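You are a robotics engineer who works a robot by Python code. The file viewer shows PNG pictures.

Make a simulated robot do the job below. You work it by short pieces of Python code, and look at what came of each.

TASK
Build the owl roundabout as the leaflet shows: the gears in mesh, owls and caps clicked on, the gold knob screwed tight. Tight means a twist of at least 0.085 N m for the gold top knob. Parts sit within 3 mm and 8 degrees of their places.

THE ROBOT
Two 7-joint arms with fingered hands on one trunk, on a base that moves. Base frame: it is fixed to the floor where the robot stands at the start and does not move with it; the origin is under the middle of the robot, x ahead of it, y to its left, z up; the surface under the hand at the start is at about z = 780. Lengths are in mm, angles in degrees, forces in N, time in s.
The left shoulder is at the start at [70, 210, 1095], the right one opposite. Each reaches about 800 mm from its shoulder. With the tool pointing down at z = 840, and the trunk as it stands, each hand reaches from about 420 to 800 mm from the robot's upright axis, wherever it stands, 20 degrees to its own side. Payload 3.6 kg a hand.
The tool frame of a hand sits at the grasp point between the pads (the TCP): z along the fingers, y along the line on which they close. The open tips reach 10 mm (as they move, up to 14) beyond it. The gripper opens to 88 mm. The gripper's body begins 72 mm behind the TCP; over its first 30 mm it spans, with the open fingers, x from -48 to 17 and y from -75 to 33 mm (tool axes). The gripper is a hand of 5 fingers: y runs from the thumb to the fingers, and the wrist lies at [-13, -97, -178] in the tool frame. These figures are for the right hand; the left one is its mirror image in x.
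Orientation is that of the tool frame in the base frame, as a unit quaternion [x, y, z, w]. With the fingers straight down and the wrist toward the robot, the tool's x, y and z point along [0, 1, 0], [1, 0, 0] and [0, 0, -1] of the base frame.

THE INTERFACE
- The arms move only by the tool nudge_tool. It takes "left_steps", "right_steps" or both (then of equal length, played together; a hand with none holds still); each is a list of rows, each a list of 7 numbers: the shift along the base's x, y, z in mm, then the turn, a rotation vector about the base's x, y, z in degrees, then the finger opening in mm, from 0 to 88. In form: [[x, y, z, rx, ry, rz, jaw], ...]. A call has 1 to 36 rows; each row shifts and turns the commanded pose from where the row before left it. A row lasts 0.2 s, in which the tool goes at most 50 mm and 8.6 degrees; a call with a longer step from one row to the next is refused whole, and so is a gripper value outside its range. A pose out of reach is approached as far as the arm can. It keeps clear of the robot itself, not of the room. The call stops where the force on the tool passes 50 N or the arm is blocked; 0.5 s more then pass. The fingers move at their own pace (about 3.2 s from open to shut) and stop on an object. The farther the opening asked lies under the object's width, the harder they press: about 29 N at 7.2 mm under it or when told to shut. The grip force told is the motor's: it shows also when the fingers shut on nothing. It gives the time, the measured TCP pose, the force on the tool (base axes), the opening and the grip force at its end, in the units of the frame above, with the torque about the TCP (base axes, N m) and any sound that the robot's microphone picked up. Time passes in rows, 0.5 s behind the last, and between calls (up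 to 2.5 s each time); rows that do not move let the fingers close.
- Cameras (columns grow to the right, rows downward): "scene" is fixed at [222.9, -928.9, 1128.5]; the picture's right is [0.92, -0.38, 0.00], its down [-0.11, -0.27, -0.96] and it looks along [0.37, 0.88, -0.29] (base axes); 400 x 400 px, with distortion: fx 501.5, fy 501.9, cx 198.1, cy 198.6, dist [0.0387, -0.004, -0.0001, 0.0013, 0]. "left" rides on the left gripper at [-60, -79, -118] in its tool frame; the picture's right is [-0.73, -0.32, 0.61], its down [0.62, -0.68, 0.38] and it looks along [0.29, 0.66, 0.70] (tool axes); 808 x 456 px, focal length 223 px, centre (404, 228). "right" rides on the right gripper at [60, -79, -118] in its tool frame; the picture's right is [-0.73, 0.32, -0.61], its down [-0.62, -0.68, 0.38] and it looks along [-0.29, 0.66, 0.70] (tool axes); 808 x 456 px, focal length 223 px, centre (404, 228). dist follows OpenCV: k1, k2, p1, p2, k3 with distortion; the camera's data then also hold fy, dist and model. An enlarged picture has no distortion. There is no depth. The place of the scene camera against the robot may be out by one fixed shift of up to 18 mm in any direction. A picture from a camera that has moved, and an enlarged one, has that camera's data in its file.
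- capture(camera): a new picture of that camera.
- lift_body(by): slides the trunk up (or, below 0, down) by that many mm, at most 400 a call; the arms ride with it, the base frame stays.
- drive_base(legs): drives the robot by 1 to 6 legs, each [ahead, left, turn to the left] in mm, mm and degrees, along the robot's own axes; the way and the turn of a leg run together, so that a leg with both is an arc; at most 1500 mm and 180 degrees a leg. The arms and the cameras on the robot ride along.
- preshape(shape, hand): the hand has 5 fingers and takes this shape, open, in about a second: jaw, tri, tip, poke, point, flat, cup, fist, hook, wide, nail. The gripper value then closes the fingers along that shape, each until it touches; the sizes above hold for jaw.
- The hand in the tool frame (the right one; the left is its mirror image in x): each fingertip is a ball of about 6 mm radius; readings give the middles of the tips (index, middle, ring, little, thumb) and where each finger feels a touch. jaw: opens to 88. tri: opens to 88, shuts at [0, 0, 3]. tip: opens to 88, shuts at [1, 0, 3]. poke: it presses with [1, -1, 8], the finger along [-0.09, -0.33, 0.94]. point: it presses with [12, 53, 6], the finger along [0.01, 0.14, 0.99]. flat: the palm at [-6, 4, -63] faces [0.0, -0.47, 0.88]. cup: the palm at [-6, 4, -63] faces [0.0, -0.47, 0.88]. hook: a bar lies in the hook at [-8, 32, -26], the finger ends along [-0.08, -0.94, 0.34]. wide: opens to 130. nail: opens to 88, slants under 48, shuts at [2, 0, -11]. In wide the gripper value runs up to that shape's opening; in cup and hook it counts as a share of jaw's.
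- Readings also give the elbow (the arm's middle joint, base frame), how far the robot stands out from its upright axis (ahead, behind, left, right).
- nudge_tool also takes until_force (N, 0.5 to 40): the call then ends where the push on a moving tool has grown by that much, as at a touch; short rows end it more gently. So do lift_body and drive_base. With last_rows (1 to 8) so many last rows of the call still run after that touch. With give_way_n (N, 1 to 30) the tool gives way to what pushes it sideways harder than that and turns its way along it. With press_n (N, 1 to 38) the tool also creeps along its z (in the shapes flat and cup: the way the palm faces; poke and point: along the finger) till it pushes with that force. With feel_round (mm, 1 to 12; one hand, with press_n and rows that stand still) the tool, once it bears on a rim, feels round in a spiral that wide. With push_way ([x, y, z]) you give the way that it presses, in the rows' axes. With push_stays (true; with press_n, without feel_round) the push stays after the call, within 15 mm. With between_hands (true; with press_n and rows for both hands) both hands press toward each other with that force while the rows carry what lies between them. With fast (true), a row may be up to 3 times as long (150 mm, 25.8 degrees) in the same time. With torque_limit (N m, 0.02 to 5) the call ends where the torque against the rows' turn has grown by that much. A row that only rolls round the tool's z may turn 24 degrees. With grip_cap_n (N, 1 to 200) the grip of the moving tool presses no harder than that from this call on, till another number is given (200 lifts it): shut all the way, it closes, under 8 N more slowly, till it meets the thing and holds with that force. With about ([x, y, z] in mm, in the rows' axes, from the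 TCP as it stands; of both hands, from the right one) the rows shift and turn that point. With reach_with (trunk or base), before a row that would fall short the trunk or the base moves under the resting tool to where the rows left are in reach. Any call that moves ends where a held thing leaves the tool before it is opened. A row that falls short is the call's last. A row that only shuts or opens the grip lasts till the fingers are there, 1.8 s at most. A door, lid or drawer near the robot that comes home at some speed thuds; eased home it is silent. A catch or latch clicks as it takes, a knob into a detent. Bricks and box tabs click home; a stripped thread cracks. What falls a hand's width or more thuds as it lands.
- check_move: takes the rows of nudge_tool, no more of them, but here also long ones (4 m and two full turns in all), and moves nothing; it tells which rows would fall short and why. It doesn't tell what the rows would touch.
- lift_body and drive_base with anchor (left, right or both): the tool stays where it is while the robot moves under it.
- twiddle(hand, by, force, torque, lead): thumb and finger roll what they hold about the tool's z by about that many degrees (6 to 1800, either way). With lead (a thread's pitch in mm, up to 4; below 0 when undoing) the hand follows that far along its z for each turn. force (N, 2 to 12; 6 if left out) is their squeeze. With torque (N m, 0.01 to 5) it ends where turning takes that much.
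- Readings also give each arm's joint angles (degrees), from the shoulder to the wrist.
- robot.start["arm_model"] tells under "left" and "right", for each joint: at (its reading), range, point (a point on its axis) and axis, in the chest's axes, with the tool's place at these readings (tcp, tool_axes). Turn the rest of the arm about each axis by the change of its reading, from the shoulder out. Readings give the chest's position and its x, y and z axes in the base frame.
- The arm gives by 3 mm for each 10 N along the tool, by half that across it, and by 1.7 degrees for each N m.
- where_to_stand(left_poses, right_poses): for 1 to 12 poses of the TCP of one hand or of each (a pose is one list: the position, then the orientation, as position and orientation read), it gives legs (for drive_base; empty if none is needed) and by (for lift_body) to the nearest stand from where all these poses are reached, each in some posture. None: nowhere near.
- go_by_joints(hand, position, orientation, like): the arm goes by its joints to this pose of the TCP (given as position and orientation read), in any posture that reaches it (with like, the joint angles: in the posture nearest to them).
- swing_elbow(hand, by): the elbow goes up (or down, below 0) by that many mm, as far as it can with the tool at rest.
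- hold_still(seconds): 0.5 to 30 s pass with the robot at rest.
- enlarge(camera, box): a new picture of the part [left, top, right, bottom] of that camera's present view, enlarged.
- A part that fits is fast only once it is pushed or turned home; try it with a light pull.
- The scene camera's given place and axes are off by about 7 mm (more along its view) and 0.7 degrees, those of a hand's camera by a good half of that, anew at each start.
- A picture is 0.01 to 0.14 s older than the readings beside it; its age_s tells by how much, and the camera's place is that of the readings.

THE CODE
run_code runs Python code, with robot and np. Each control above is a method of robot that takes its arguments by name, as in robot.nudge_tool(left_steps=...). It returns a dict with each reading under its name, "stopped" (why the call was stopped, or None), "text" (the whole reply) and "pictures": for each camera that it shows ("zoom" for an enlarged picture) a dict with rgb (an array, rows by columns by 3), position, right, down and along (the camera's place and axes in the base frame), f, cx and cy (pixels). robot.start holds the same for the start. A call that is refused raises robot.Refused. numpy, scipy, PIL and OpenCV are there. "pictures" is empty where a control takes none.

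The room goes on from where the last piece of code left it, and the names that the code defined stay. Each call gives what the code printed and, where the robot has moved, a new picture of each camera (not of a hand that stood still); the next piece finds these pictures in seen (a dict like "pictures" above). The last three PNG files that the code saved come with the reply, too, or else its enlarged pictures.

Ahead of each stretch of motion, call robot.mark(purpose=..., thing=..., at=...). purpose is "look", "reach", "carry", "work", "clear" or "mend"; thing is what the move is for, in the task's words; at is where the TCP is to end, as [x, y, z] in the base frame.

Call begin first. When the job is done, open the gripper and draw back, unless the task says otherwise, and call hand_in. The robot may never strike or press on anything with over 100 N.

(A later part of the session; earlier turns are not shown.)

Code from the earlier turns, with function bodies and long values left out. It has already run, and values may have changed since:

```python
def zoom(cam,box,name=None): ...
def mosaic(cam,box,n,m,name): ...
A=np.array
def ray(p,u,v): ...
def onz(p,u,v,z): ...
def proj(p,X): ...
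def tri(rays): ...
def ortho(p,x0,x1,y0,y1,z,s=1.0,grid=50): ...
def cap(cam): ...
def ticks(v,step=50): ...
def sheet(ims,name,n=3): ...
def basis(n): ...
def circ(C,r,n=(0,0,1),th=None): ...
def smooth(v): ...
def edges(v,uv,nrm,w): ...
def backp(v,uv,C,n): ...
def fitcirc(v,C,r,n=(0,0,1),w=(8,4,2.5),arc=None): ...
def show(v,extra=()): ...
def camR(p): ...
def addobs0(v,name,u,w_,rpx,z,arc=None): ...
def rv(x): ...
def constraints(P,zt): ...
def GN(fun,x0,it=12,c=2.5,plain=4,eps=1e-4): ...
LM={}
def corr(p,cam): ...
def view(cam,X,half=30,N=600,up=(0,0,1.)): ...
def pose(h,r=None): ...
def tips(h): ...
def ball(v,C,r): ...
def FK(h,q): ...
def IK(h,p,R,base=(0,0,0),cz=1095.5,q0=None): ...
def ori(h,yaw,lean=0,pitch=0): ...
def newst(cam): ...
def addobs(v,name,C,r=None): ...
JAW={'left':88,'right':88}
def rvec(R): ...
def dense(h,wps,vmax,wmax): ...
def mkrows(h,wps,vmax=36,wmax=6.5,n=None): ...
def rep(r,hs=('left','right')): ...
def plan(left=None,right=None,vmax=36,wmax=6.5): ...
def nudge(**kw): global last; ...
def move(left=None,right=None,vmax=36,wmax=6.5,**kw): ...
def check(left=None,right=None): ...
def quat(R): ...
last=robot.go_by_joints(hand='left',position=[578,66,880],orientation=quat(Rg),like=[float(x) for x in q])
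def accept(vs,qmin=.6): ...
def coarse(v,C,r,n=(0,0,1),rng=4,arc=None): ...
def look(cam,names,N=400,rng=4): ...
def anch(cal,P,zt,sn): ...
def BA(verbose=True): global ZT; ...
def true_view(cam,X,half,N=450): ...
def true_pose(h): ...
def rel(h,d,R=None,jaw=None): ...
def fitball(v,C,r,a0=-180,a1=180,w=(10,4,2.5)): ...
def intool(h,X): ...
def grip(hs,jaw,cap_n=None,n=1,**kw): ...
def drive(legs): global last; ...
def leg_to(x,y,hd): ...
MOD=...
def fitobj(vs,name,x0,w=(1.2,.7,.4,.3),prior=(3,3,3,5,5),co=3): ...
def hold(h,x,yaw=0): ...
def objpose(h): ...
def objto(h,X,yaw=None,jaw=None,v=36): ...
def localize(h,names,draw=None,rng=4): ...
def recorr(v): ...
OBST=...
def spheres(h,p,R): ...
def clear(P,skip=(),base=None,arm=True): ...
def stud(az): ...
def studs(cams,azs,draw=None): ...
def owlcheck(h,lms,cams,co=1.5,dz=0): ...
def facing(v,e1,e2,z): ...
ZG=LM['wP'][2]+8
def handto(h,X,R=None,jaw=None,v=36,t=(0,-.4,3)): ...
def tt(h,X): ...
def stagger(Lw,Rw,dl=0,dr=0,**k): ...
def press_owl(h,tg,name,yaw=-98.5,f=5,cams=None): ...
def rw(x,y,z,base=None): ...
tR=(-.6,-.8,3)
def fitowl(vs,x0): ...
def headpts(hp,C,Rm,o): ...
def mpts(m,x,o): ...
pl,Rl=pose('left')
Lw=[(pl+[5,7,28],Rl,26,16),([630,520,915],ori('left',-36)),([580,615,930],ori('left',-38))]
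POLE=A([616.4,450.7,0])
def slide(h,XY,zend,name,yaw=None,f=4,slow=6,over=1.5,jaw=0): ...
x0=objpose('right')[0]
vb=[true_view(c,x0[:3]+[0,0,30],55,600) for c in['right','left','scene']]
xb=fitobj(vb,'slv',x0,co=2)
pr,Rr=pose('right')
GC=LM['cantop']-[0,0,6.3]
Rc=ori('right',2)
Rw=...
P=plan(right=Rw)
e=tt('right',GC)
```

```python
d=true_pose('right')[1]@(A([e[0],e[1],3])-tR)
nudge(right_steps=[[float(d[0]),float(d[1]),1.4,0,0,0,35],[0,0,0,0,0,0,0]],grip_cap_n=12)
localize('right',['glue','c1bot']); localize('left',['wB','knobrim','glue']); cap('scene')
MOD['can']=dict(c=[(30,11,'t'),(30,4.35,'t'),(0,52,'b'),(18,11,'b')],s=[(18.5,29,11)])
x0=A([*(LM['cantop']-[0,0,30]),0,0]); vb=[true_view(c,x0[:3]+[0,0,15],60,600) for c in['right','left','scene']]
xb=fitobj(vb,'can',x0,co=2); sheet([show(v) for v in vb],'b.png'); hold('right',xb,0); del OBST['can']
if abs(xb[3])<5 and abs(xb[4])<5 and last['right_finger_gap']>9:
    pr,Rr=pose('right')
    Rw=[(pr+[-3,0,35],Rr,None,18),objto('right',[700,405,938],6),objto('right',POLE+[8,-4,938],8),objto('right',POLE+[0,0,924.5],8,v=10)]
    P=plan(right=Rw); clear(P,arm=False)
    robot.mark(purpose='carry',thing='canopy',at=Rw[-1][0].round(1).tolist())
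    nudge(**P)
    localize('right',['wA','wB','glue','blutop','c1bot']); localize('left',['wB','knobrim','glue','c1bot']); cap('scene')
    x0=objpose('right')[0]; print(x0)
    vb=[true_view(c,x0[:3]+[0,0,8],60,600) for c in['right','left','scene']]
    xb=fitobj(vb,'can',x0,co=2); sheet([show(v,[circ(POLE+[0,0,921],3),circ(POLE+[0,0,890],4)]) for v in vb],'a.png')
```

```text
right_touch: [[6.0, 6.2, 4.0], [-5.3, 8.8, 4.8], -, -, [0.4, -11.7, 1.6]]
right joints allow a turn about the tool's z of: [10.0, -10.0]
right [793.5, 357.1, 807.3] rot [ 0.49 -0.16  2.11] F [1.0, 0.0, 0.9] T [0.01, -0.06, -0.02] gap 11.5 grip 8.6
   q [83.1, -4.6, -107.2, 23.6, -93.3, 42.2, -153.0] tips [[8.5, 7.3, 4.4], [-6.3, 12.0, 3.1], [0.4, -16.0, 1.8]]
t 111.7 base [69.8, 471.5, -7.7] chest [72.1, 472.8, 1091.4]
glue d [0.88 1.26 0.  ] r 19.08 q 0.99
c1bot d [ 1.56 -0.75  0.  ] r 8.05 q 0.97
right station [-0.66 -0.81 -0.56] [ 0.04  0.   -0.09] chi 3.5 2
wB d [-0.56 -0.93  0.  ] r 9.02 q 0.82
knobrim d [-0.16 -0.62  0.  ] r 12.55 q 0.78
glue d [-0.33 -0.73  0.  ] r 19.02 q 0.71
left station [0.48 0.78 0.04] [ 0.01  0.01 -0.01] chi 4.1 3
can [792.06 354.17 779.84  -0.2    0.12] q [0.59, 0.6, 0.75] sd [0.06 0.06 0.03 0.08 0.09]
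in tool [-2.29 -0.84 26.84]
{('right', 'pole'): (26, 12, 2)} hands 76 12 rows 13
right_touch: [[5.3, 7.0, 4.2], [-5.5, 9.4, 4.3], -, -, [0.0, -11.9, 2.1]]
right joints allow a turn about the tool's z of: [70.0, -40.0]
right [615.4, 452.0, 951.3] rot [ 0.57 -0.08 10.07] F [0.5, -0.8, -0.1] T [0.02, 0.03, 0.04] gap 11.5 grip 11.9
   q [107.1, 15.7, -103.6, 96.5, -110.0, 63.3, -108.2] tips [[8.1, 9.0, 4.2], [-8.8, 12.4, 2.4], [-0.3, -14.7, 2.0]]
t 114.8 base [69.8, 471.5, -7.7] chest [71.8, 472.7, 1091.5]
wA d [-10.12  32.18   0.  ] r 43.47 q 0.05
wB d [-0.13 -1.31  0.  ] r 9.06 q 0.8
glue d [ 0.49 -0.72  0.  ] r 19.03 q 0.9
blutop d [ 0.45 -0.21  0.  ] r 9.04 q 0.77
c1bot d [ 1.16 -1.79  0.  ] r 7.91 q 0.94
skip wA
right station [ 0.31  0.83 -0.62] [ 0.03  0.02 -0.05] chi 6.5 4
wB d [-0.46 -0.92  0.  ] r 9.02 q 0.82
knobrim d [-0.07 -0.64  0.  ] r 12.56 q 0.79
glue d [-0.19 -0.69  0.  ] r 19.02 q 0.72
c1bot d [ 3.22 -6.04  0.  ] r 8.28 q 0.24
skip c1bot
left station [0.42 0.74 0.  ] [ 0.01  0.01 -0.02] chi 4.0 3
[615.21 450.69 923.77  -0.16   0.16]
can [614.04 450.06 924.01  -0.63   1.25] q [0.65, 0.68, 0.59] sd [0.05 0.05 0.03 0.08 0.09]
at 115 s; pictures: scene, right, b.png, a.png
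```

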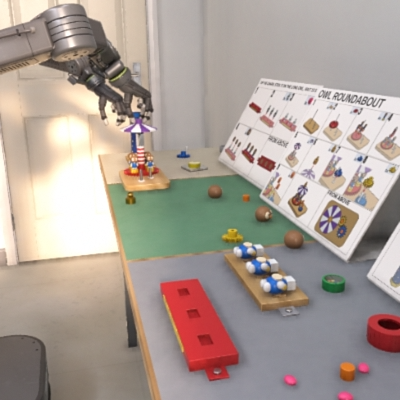

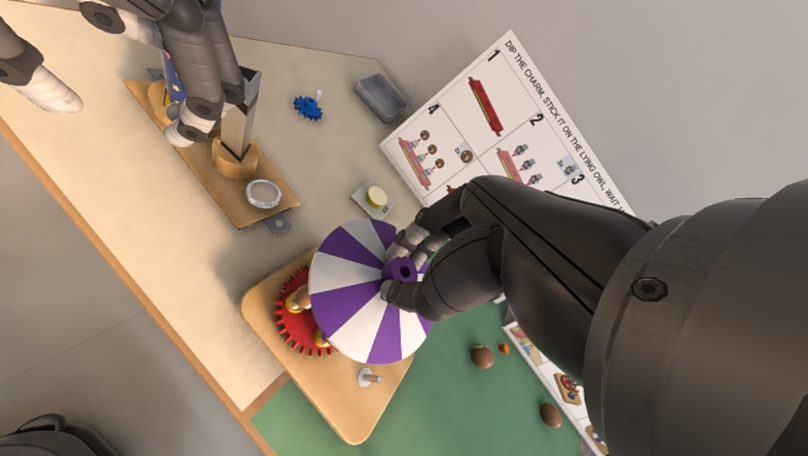

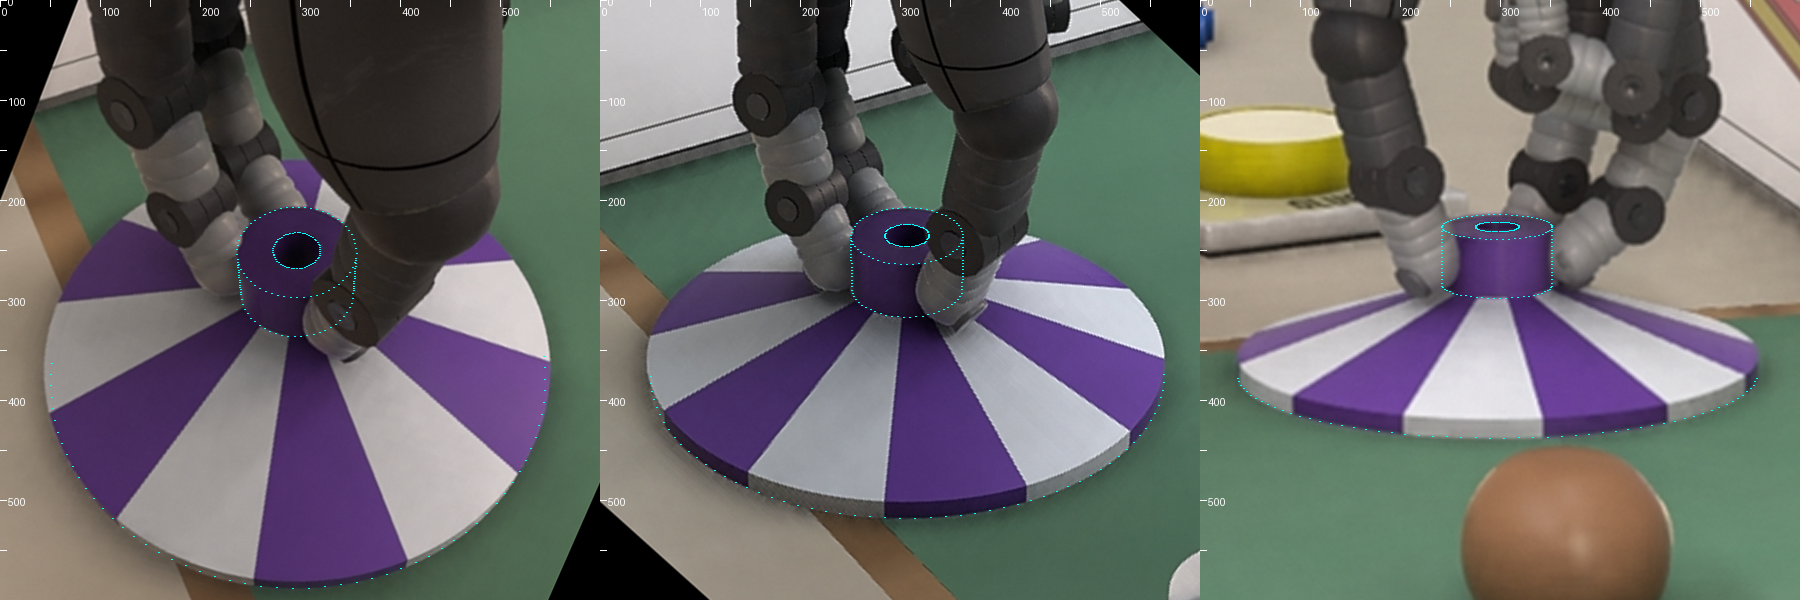

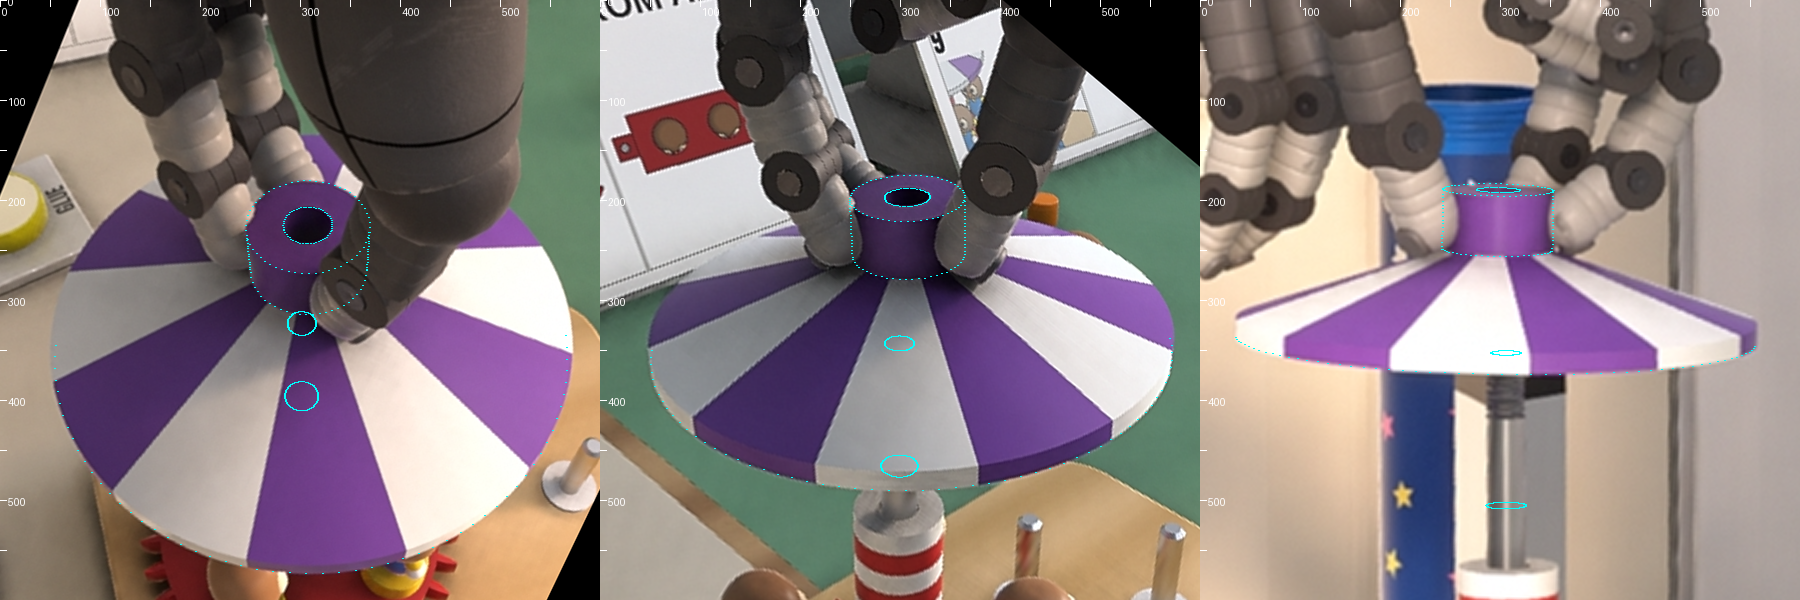

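```python
hold('right',xb,8)
r=slide('right',POLE+[.2,-.1,0],877.8,'canopy',f=4)
localize('right',['wB','glue','blutop','c1bot']); localize('left',['wB','knobrim','glue']); cap('scene')
x0=objpose('right')[0]; print(x0)
vb=[true_view(c,x0[:3]+[0,0,8],60,600) for c in['right','left','scene']]
xb=fitobj(vb,'can',x0,co=2); sheet([show(v) for v in vb],'a.png')
```

```text
in tool [-2.7  -2.1  26.59]
[ 1.98  0.24 -0.64] [ 0.63 -1.25 -0.01]
right_touch: [[4.6, 7.3, 3.8], [-5.7, 8.8, 5.2], -, -, [0.0, -11.8, 2.0]]
right joints allow a turn about the tool's z of: [80.0, -40.0]
right [617.9, 452.2, 905.8] rot [ 0.97 -1.46 10.14] F [0.0, 0.1, 2.9] T [0.04, -0.01, -0.02] gap 11.6 grip 12.0
   q [102.5, 15.5, -106.7, 97.4, -118.1, 60.2, -103.3] tips [[8.1, 9.0, 4.2], [-8.3, 10.9, 3.1], [-0.3, -14.7, 2.0]]
t 118.2 base [69.8, 471.5, -7.7] chest [71.4, 472.7, 1091.6]
wB d [-0.45 -0.93  0.  ] r 9.03 q 0.84
glue d [-0.41 -0.47  0.  ] r 18.99 q 0.89
blutop d [-0.69 -0.35  0.  ] r 9.0 q 0.85
c1bot d [ 0.58 -0.81  0.  ] r 7.83 q 0.91
right station [ 0.54  0.75 -0.13] [ 0.03 -0.   -0.08] chi 8.5 4
wB d [-0.57 -0.84  0.  ] r 9.01 q 0.82
knobrim d [-0.17 -0.53  0.  ] r 12.55 q 0.78
glue d [-0.34 -0.69  0.  ] r 19.02 q 0.72
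left station [0.47 0.75 0.06] [ 0.    0.01 -0.01] chi 3.9 3
[617.42 450.36 878.99  -0.11  -0.1 ]
can [616.61 450.34 877.99   0.25   0.04] q [0.45, 0.42, 0.54] sd [0.06 0.06 0.03 0.09 0.1 ]
at 118 s; pictures: scene, right, a.png
```

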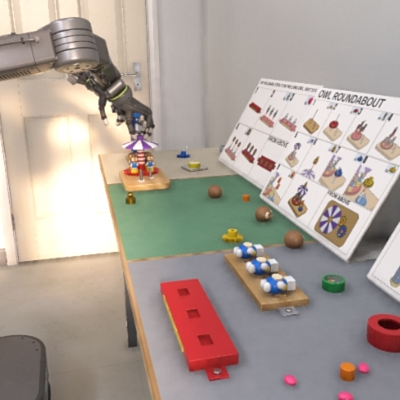

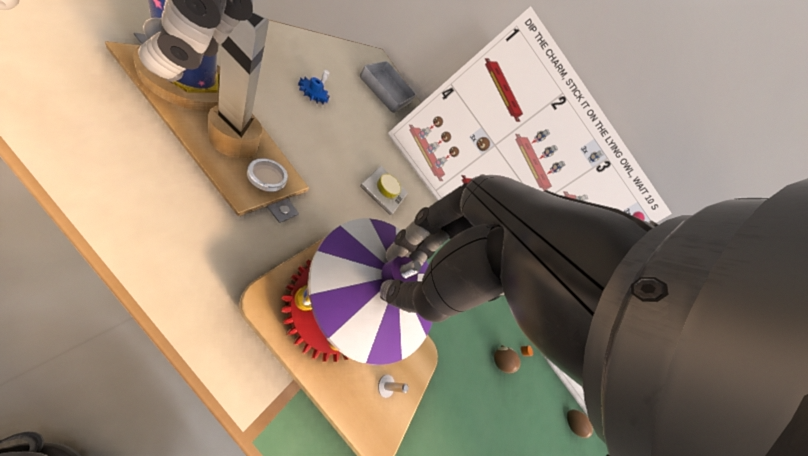

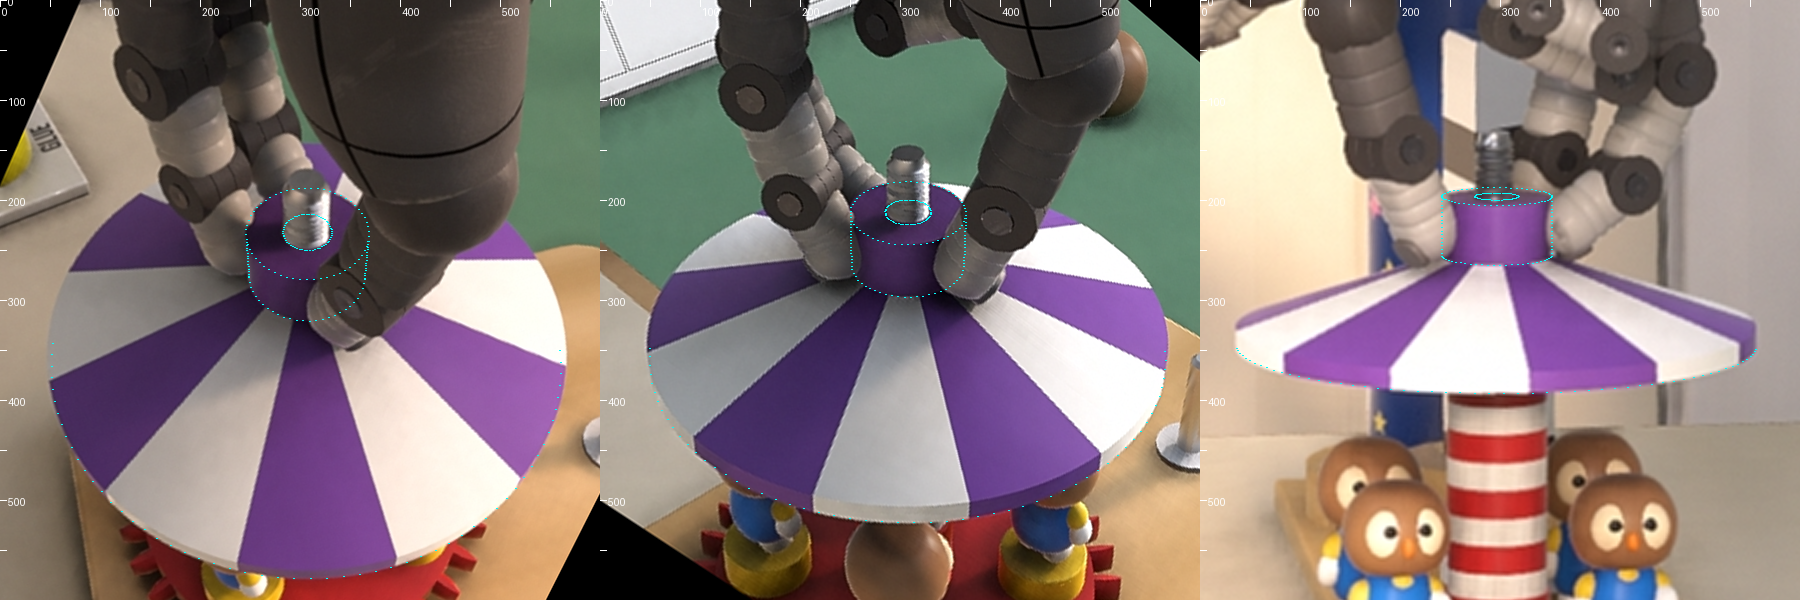

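```python
OBST['canopy']=(*POLE[:2],884,52); OBST['cone']=(*POLE[:2],892,30); OBST['chub']=(*POLE[:2],908,11)
robot.mark(purpose='clear',thing='canopy',at=[620,425,932])
grip('right',35)
pr,Rr=pose('right'); GK=A([*LM['knobrim'][:2],ZT+8.2]); Rk=ori('right',-5)
Rw=[(pr+[3,-26,26],Rr,35,18),([570,320,915],Rk),handto('right',GK+[0,0,55],Rk,t=(1,0,3))]
P=plan(right=Rw); clear(P)
robot.mark(purpose='reach',thing='gold knob',at=(GK+[0,0,3]).round(1).tolist())
nudge(**P)
last=robot.preshape(shape='tip',hand='right'); JAW['right']=88; print(last['right_fingertips'])
localize('right',['knobrim','wA','wB','c1bot','yeltop']); print(tt('right',GK))
```

```text
left_mean force: [0.1, 0.11, -0.12]
right_mean force: [0.04, -0.04, 1.66]
right joints allow a turn about the tool's z of: [80.0, -40.0]
right [617.1, 452.0, 903.7] rot [ 0.97 -1.46 10.14] F [-0.5, 0.1, 0.2] T [-0.03, 0.04, -0.01] gap 36.7 grip 0.1
   q [102.4, 15.5, -106.8, 97.5, -118.2, 60.2, -103.1] tips [[6.6, 24.1, 3.3], [-7.5, 23.8, 3.5], [0.0, -23.6, 1.6]]
t 119.7 base [69.8, 471.5, -7.7] chest [71.8, 472.7, 1091.5]
{('right', 'pole'): (12, 0, 2), ('right', 'sleeve'): (22, 0, 2), ('right', 'canopy'): (12, 0, 2), ('right', 'cone'): (4, 0, 2), ('right', 'chub'): (4, 0, 2), ('right', 'knob'): (27, 10, 2)} hands 80 0 rows 11
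right joints allow a turn about the tool's z of: [110.0, -40.0]
right [523.3, 229.5, 845.6] rot [ 0.32  0.   -4.87] F [-0.5, 0.2, 0.1] T [0.01, -0.02, -0.03] gap 36.7 grip 0.1
   q [102.3, 55.5, -118.0, 127.0, -134.4, 62.0, -96.0] tips [[6.6, 24.1, 3.3], [-7.5, 23.8, 3.5], [0.0, -23.6, 1.6]]
t 123.2 base [69.8, 471.5, -7.7] chest [72.4, 471.5, 1092.1]
[[-0.5, 49.2, 2.2], [-8.2, -2.8, -36.6], [-21.0, -6.2, -47.0], [-31.2, -7.7, -52.8], [-0.4, -49.8, 1.7]]
knobrim d [0.35 0.98 0.  ] r 12.54 q 0.85
wA d [0.11 0.75 0.  ] r 9.02 q 0.68
wB d [0.21 0.75 0.  ] r 9.0 q 0.81
c1bot d [-0.47  1.01  0.  ] r 7.88 q 0.51
yeltop d [73.41 91.62  0.  ] r 124.36 q 0.03
skip c1bot
skip yeltop
right station [-0.41 -0.82  0.24] [-0.01  0.   -0.01] chi 1.9 3
[ 1.08 -0.7  57.83]
at 126 s; pictures: scene, right, 639_zoom.png, 640_zoom.png, 641_zoom.png
```

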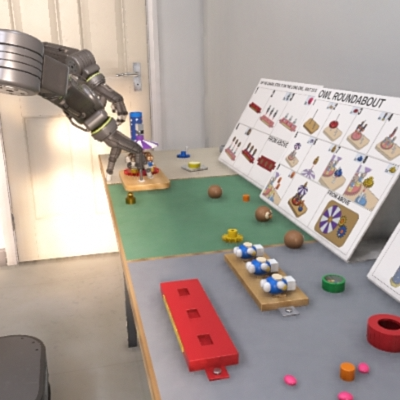

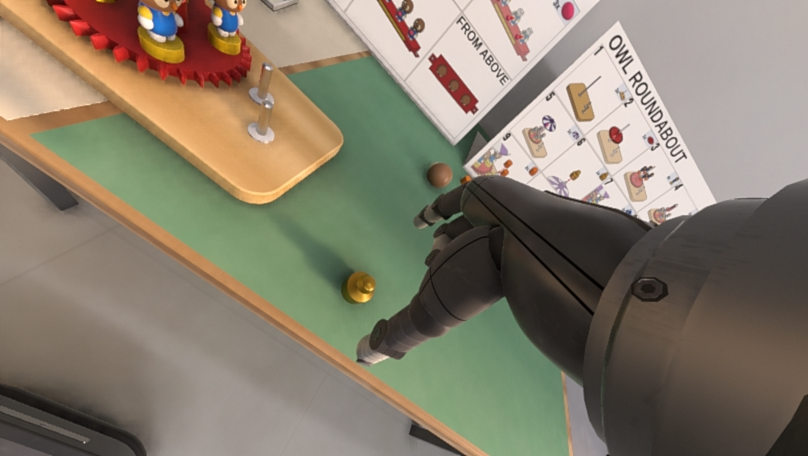

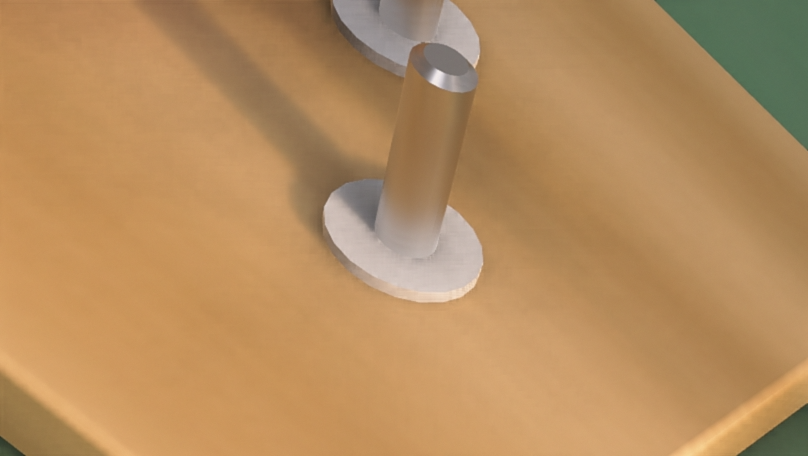

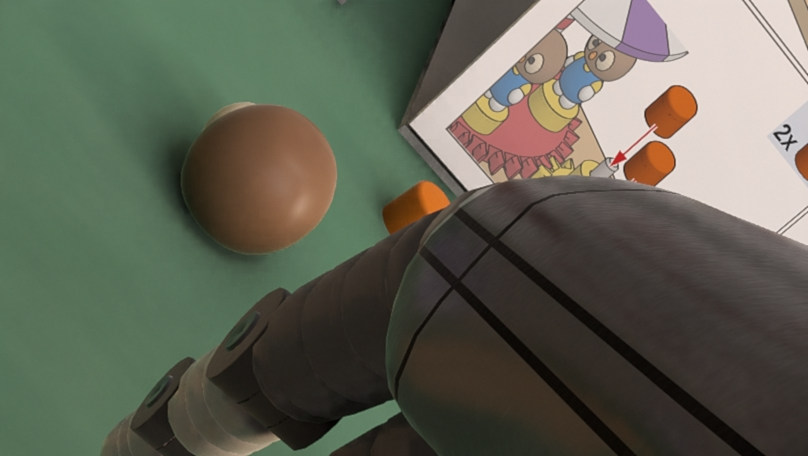

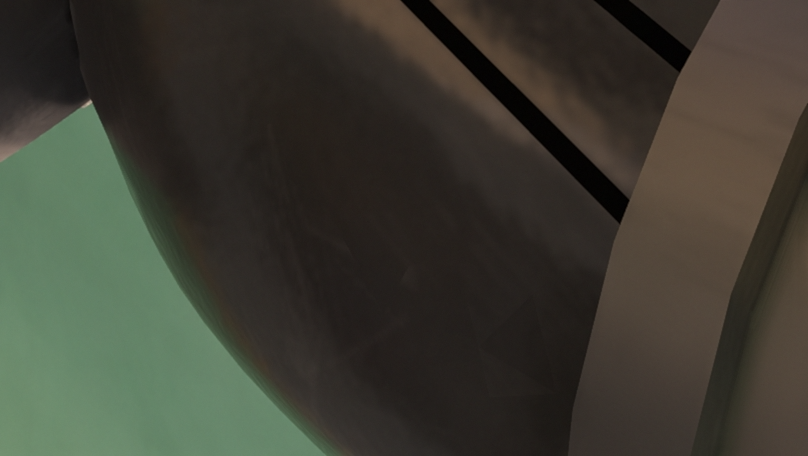

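```python
cap('scene'); cap('left'); p,R=true_pose('right')
prof=[(0,12.5),(12.7,12.5),(16,6),(21,7.8),(25.5,6),(28,1)]
ex=[circ(p+R@[0,0,11.3-z],r) for z,r in prof]
sheet([show(true_view(c,p+[0,0,15],62,700),ex) for c in['scene','left']],'a.png')
```

```text
at 128 s; pictures: a.png
```

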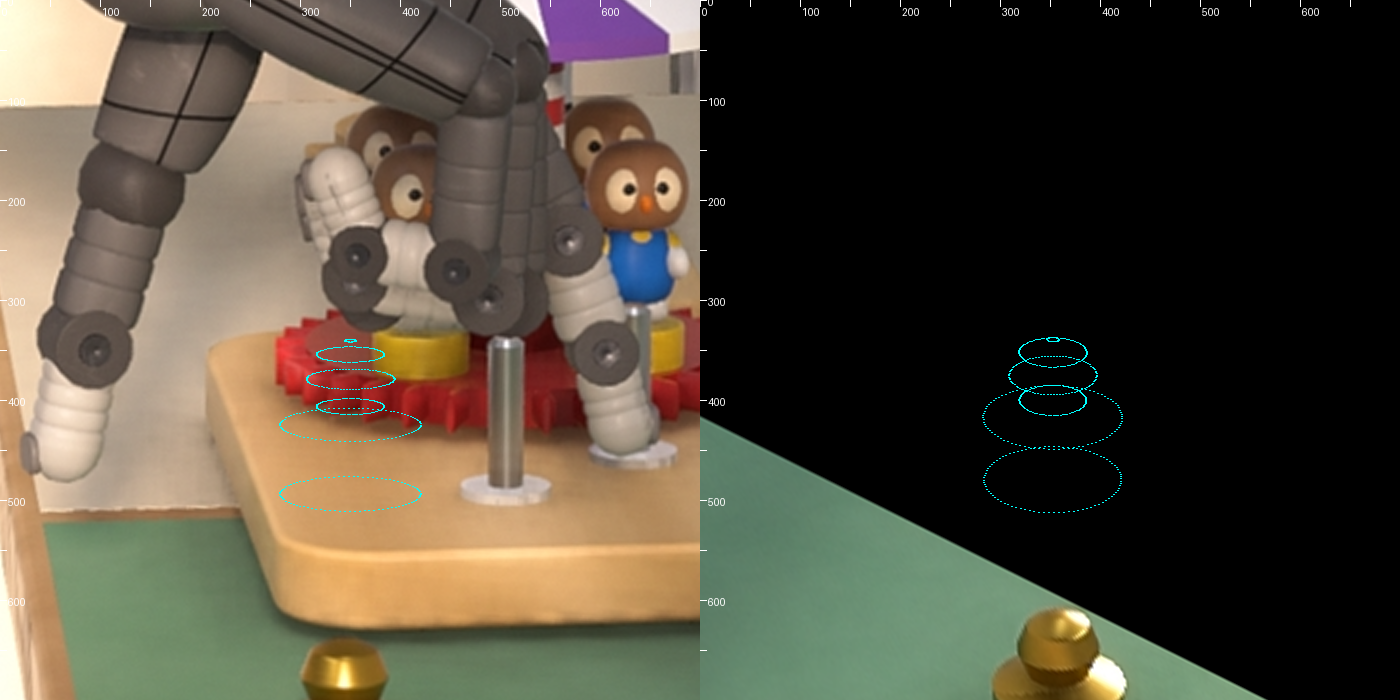

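```python
tK=(-.3,-.3,3)
move(right=[handto('right',GK,Rk,t=tK,jaw=38,v=8)])
localize('right',['knobrim','wA','wB']); e=tt('right',GK); print(e,last['right_fingertips']); cap('scene'); localize('left',['wB','glue'])
p,R=true_pose('right'); T=A(last['right_fingertips'])@R.T+p
vs=[true_view(c,GK+[0,0,8],38,600) for c in['right','left','scene']]
sheet([show(v,[ball(v,T[i],6) for i in(0,4)]) for v in vs],'a.png')
```

```text
right joints allow a turn about the tool's z of: [130.0, -40.0]
right [522.4, 229.6, 792.1] rot [-0.16  0.16 -4.94] F [-0.3, 0.7, 0.5] T [0.0, -0.01, -0.01] gap 35.0 grip 0.0
   q [94.4, 52.6, -120.6, 123.2, -144.4, 59.3, -90.4] tips [[0.0, 24.9, 4.0], [-6.6, -3.4, -39.7], [-0.4, -26.2, 2.6]]
t 133.0 base [69.8, 471.5, -7.7] chest [71.6, 469.7, 1093.6]
knobrim d [ 1.9  -0.49  0.  ] r 12.7 q 0.73
wA d [2.78 1.12 0.  ] r 9.2 q 0.49
wB d [2.4  0.89 0.  ] r 9.1 q 0.81
skip wA
right station [-1.07 -0.19 -1.08] [ 0.03  0.01 -0.04] chi 4.4 2
[0.88 1.04 2.86] [[0.0, 24.9, 4.0], [-6.6, -3.4, -39.7], [-20.8, -5.9, -46.1], [-31.2, -7.7, -52.8], [-0.4, -26.2, 2.6]]
wB d [-1.93  0.13  0.  ] r 8.95 q 0.8
glue d [-2.26 -0.83  0.  ] r 18.17 q 0.6
skip glue
left station [1.21 0.58 0.68] [-0.01 -0.03  0.05] chi 3.6 1
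at 133 s; pictures: scene, right, a.png
```

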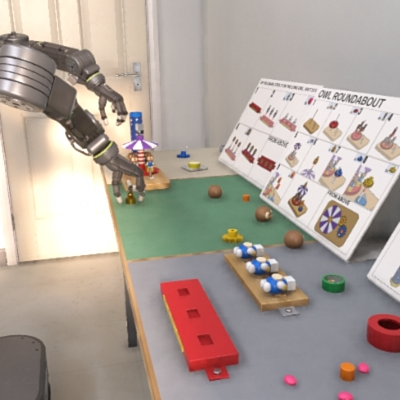

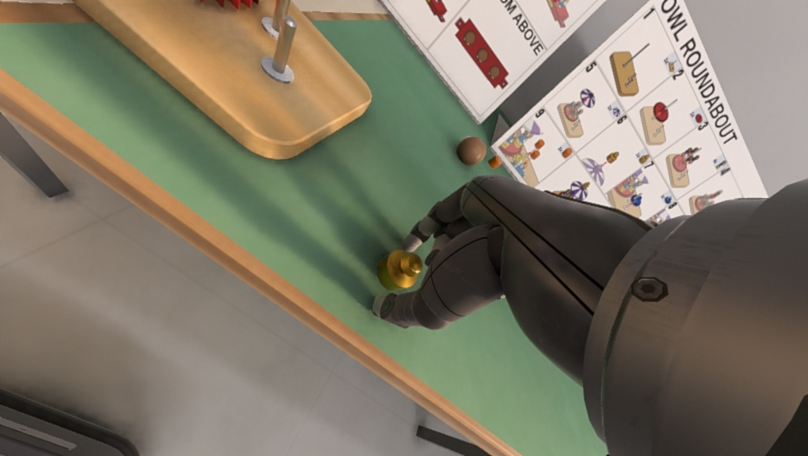

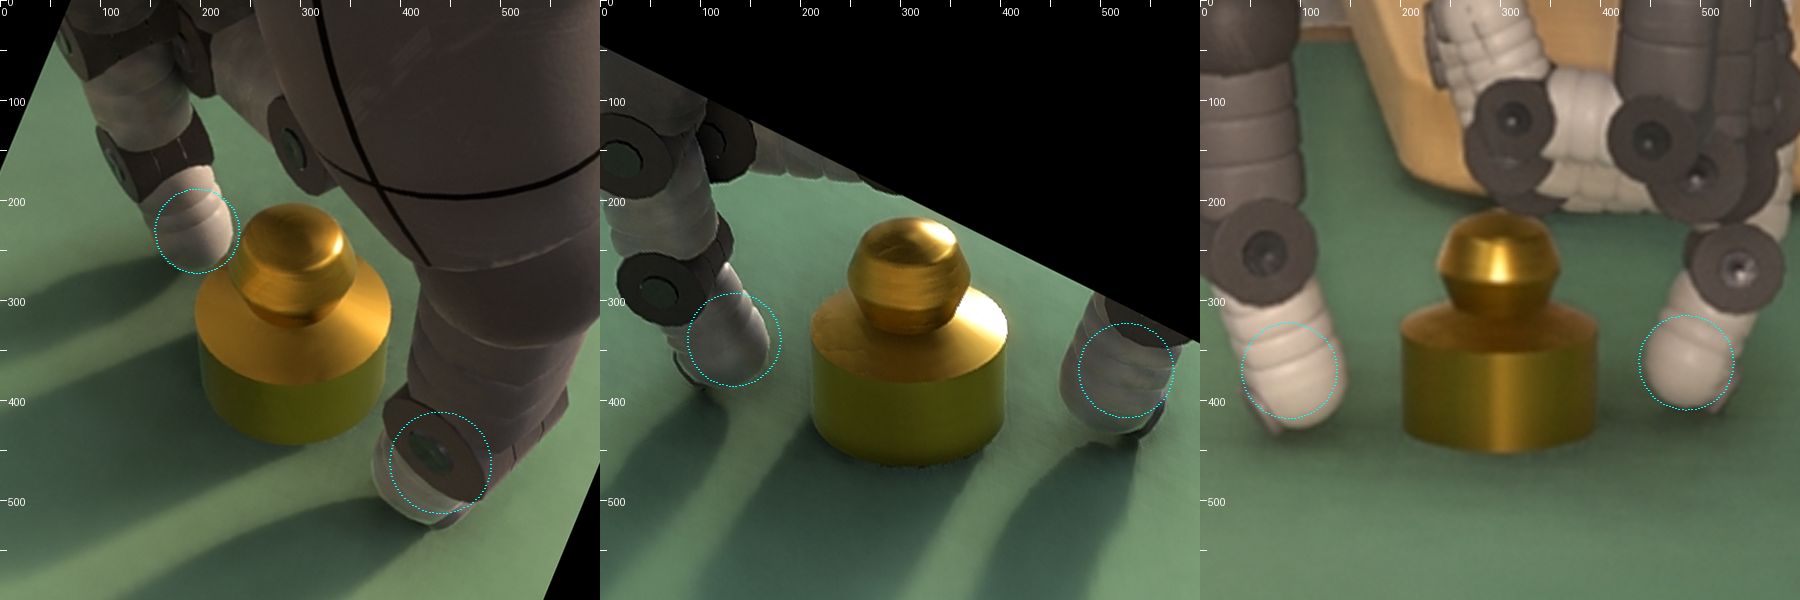

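```python
d=true_pose('right')[1]@A([1.1,1.0,0])
nudge(right_steps=[[float(d[0]),float(d[1]),0,0,0,0,38],[0,0,0,0,0,0,0]],grip_cap_n=10)
localize('right',['wA','wB']); cap('scene'); localize('left',['wB'])
x0=A([*GK[:2],ZT,0,0]); vb=[true_view(c,GK+[0,0,4],32,600) for c in['right','left','scene']]
xb=fitobj([vb[0],vb[2]],'knob',x0,co=2); sheet([show(v) for v in vb],'a.png'); hold('right',xb,0)
```

```text
right_touch: [[-1.2, 13.3, 3.5], -, -, -, [-2.1, -11.7, 2.6]]
right joints allow a turn about the tool's z of: [130.0, -40.0]
right [523.4, 231.9, 792.0] rot [-0.16  0.16 -4.94] F [1.2, 0.0, -0.5] T [-0.02, 0.02, -0.02] gap 21.3 grip 4.4
   q [94.4, 52.3, -120.4, 123.0, -144.2, 59.4, -90.4] tips [[0.0, 15.7, 3.2], [-6.6, -3.1, -45.9], [-0.2, -16.3, 2.0]]
t 134.9 base [69.8, 471.5, -7.7] chest [71.7, 469.7, 1093.6]
wA d [0.42 1.37 0.  ] r 9.1 q 0.47
wB d [0.22 1.2  0.  ] r 9.06 q 0.82
skip wA
right station [ 0.05 -0.96 -0.17] [-0.02  0.01 -0.02] chi 2.0 1
wB d [-1.94  0.13  0.  ] r 8.95 q 0.81
left station [1.22 0.58 0.68] [-0.01 -0.03  0.05] chi 3.6 1
knob [523.11 229.11 780.75   0.91   1.06] q [0.48, 0.44] sd [0.08 0.08 0.06 0.32 0.43]
in tool [-1.75 -0.12 11.09]
at 135 s; pictures: scene, right, a.png
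```

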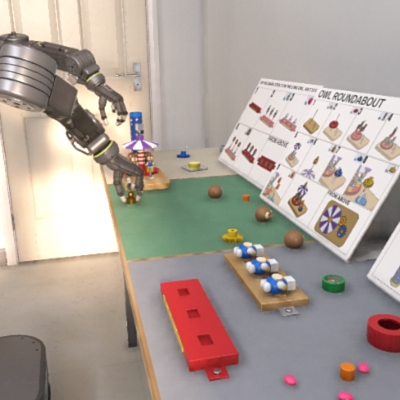

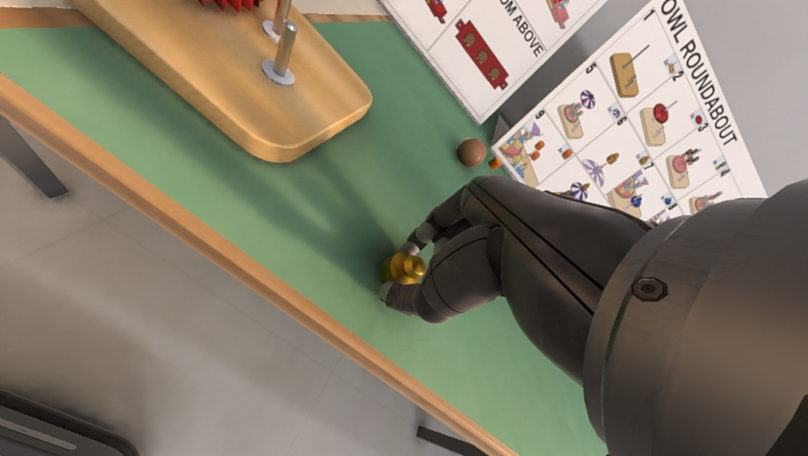

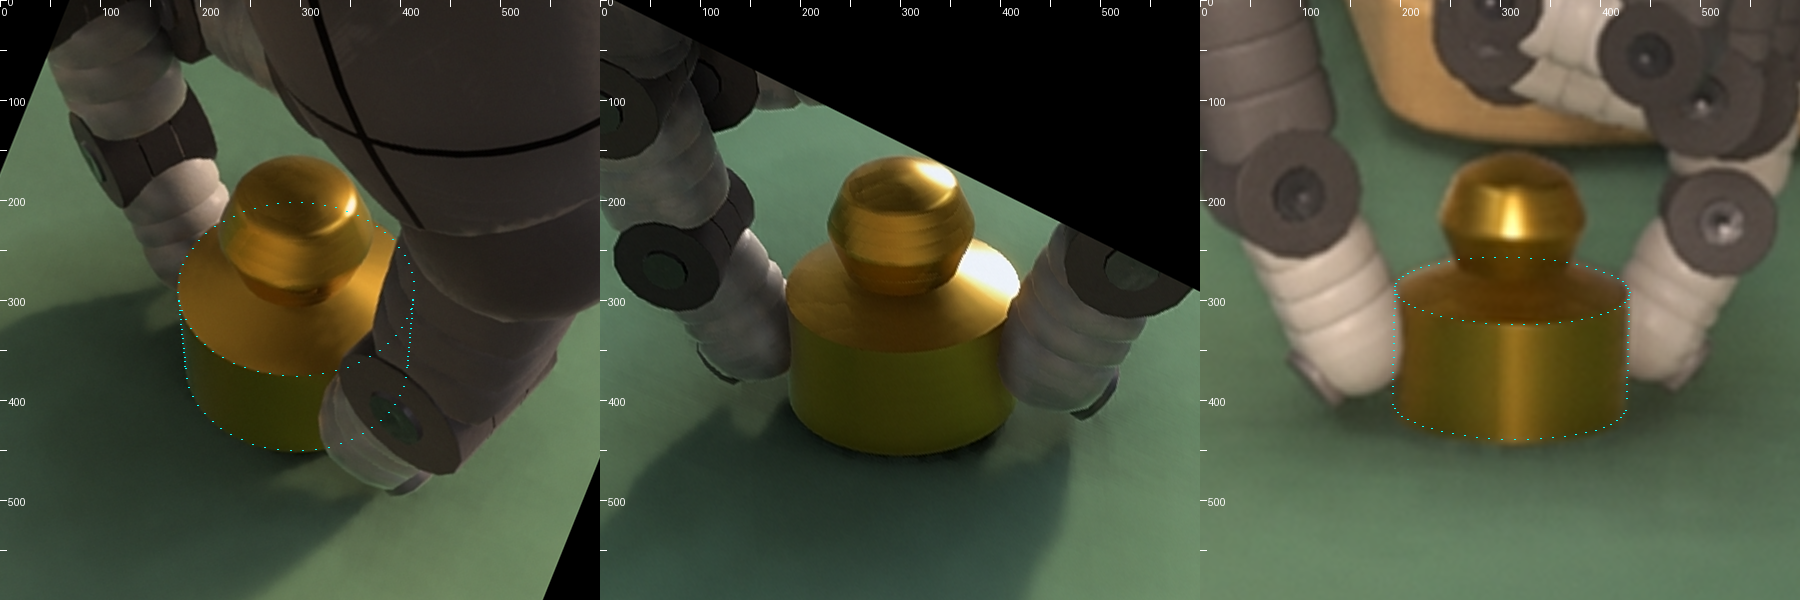

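```python
MOD['knob']=dict(c=[(13.1,12.5,'t'),(0,12.5,'b'),(21.2,7.8,'n')],s=[(1,12,12.5)])
xb=fitobj([vb[0],vb[2]],'knob',x0,co=2); hold('right',xb,0); del OBST['knob']
pr,Rr=pose('right')
Rw=[(pr+[0,0,35],Rr,None,15),objto('right',[575,360,935],12,v=30),objto('right',POLE+[-4,-8,937],18,v=30),objto('right',POLE+[0,0,924],18,v=8)]
P=plan(right=Rw); clear(P,arm=False)
robot.mark(purpose='carry',thing='gold knob',at=Rw[-1][0].round(1).tolist())
nudge(**P)
localize('right',['wA','wB','glue','blutop','c1bot']); localize('left',['wB','glue','c1bot']); cap('scene')
x0=objpose('right')[0]; print(x0)
vb=[true_view(c,x0[:3]+[0,0,6],32,600) for c in['right','left','scene']]
xb=fitobj(vb,'knob',x0,co=2); sheet([show(v,[circ(POLE+[0,0,921],3),circ(POLE+[0,0,908],11)]) for v in vb],'a.png')
```

```text
knob [523.19 229.05 780.41   0.98   0.55] q [0.54, 0.57] sd [0.07 0.08 0.05 0.24 0.28]
in tool [-1.8  -0.04 11.44]
{('right', 'pole'): (15, 15, 2), ('right', 'chub'): (20, 15, 2)} hands 72 15 rows 16
right_touch: [[-0.8, 13.6, 2.9], -, -, -, [-2.0, -11.0, 3.0]]
right joints allow a turn about the tool's z of: [70.0, -40.0]
right [615.4, 452.6, 933.4] rot [-0.73 -0.57 12.82] F [0.6, 0.9, -0.2] T [0.0, 0.01, 0.02] gap 18.7 grip 4.6
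   q [106.4, 15.3, -105.7, 97.1, -112.1, 61.1, -109.0] tips [[0.1, 15.3, 3.5], [-7.2, -2.1, -47.7], [-0.7, -16.3, 3.6]]
t 139.3 base [69.8, 471.5, -7.7] chest [72.8, 472.4, 1091.8]
wA d [-18.51  28.13   0.  ] r 41.57 q 0.06
wB d [1.07 0.17 0.  ] r 9.02 q 0.78
glue d [1.3  0.45 0.  ] r 18.99 q 0.88
blutop d [1.56 0.89 0.  ] r 9.03 q 0.78
c1bot d [1.56 0.92 0.  ] r 7.92 q 0.96
skip wA
right station [-0.79  0.18 -0.02] [-0.06  0.05 -0.08] chi 7.0 4
wB d [-2.06  1.19  0.  ] r 8.96 q 0.81
glue d [-3.14  0.38  0.  ] r 18.9 q 0.69
c1bot d [-4.95  1.24  0.  ] r 7.48 q 0.28
skip c1bot
left station [1.17 0.17 1.03] [-0.03 -0.04  0.03] chi 3.7 2
[614.93 450.62 921.94   0.26   0.12]
knob [616.05 451.32 922.66   0.29   0.06] q [0.5, 0.58, 0.39] sd [0.08 0.07 0.04 0.21 0.23]
at 139 s; pictures: scene, right, a.png
```

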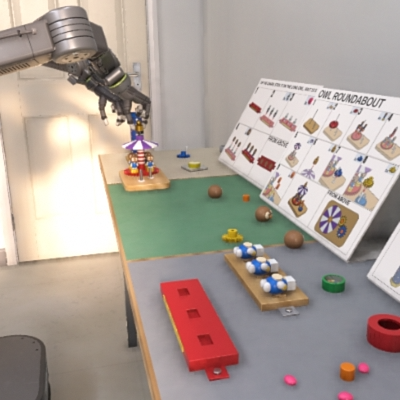

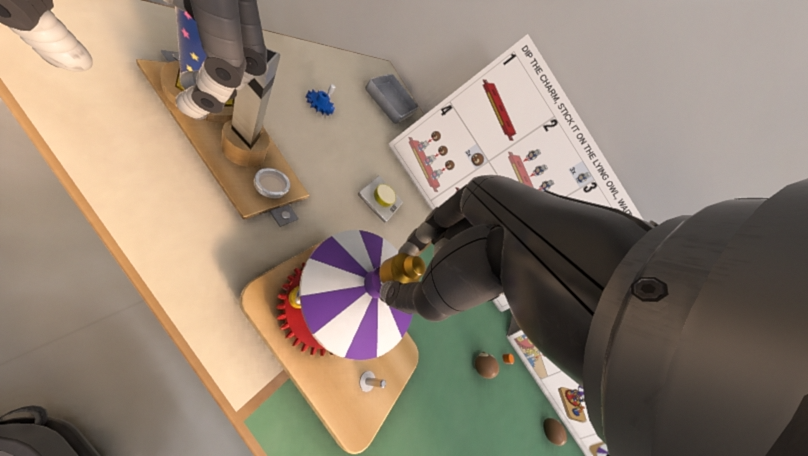

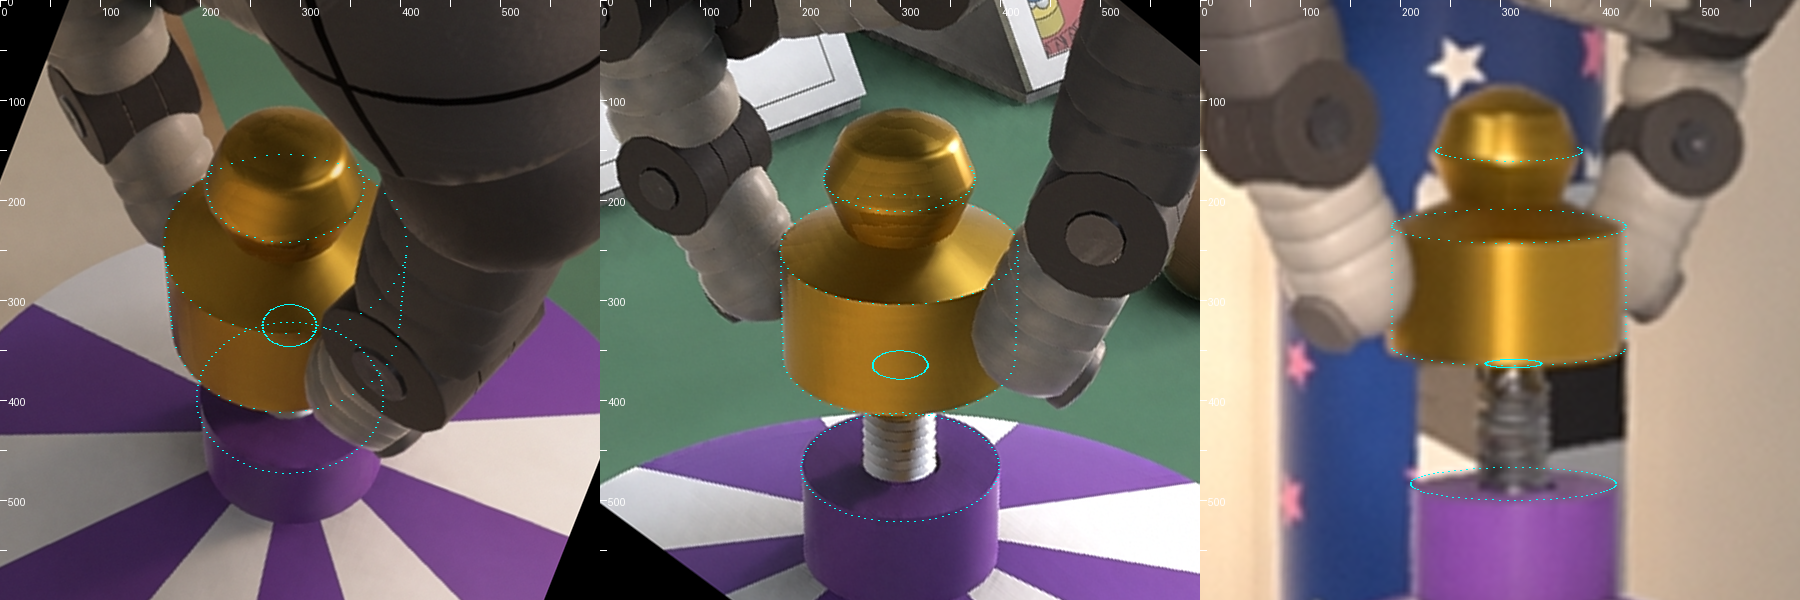

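```python
hold('right',xb,18)
robot.mark(purpose='carry',thing='gold knob',at=[616,452,925])
nudge(right_steps=[[.35,-.6,-.5,0,0,0,0]]+[[0,0,-1,0,0,0,0]]*13,until_force=2)
def knobcheck(z=None):
    localize('right',['wB','glue','blutop','c1bot']); localize('left',['wB','glue']); cap('scene')
    x0=objpose('right')[0]; print(x0)
    if z: x0=A([*POLE[:2],z,0,0])
    vb=[true_view(c,x0[:3]+[0,0,6],32,600) for c in['right','left','scene']]
    xb=fitobj(vb,'knob',x0,co=3); sheet([show(v) for v in vb],'a.png'); return xb
xb=knobcheck()
```

```text
in tool [-1.38  1.22 10.71]
STOPPED: stopped in row 8 (right hand): the force on the tool changed by as much as was asked; the commanded pose now lies on the row's line, as far along as the tool got
right_touch: [[-1.0, 11.4, 3.3], -, -, -, [-1.2, -11.8, 3.9]]
right joints allow a turn about the tool's z of: [70.0, -40.0]
stopped in row 8 (right hand): the force on the tool changed by as much as was asked; the commanded pose now lies on the row's line, as far along as the tool got
right [616.6, 452.6, 930.5] rot [-0.73 -0.57 12.82] F [0.6, -0.2, -0.1] T [0.02, -0.01, -0.02] gap 19.3 grip 5.6
   q [105.9, 15.3, -105.9, 96.8, -112.5, 60.8, -109.1] tips [[0.6, 16.7, 3.9], [-7.2, -2.1, -47.7], [0.7, -15.7, 3.6]]
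t 141.3 base [69.8, 471.5, -7.7] chest [72.7, 472.4, 1091.8]
wB d [ 0.61 -0.2   0.  ] r 9.02 q 0.82
glue d [ 1.12 -0.67  0.  ] r 18.24 q 0.58
blutop d [ 0.39 -1.28  0.  ] r 8.97 q 0.83
c1bot d [0.44 0.05 0.  ] r 7.93 q 0.9
skip glue
right station [-0.81  0.48  0.63] [0.01 0.02 0.03] chi 5.7 3
wB d [-2.1   1.15  0.  ] r 8.96 q 0.8
glue d [-3.17  0.33  0.  ] r 18.89 q 0.71
left station [1.19 0.21 1.04] [-0.03 -0.04  0.04] chi 3.9 2
[617.37 451.96 920.4    0.36   0.03]
knob [616.96 450.97 919.02   1.09   0.17] q [0.42, 0.56, 0.44] sd [0.09 0.08 0.04 0.22 0.26]
at 141 s; pictures: scene, right, a.png
```

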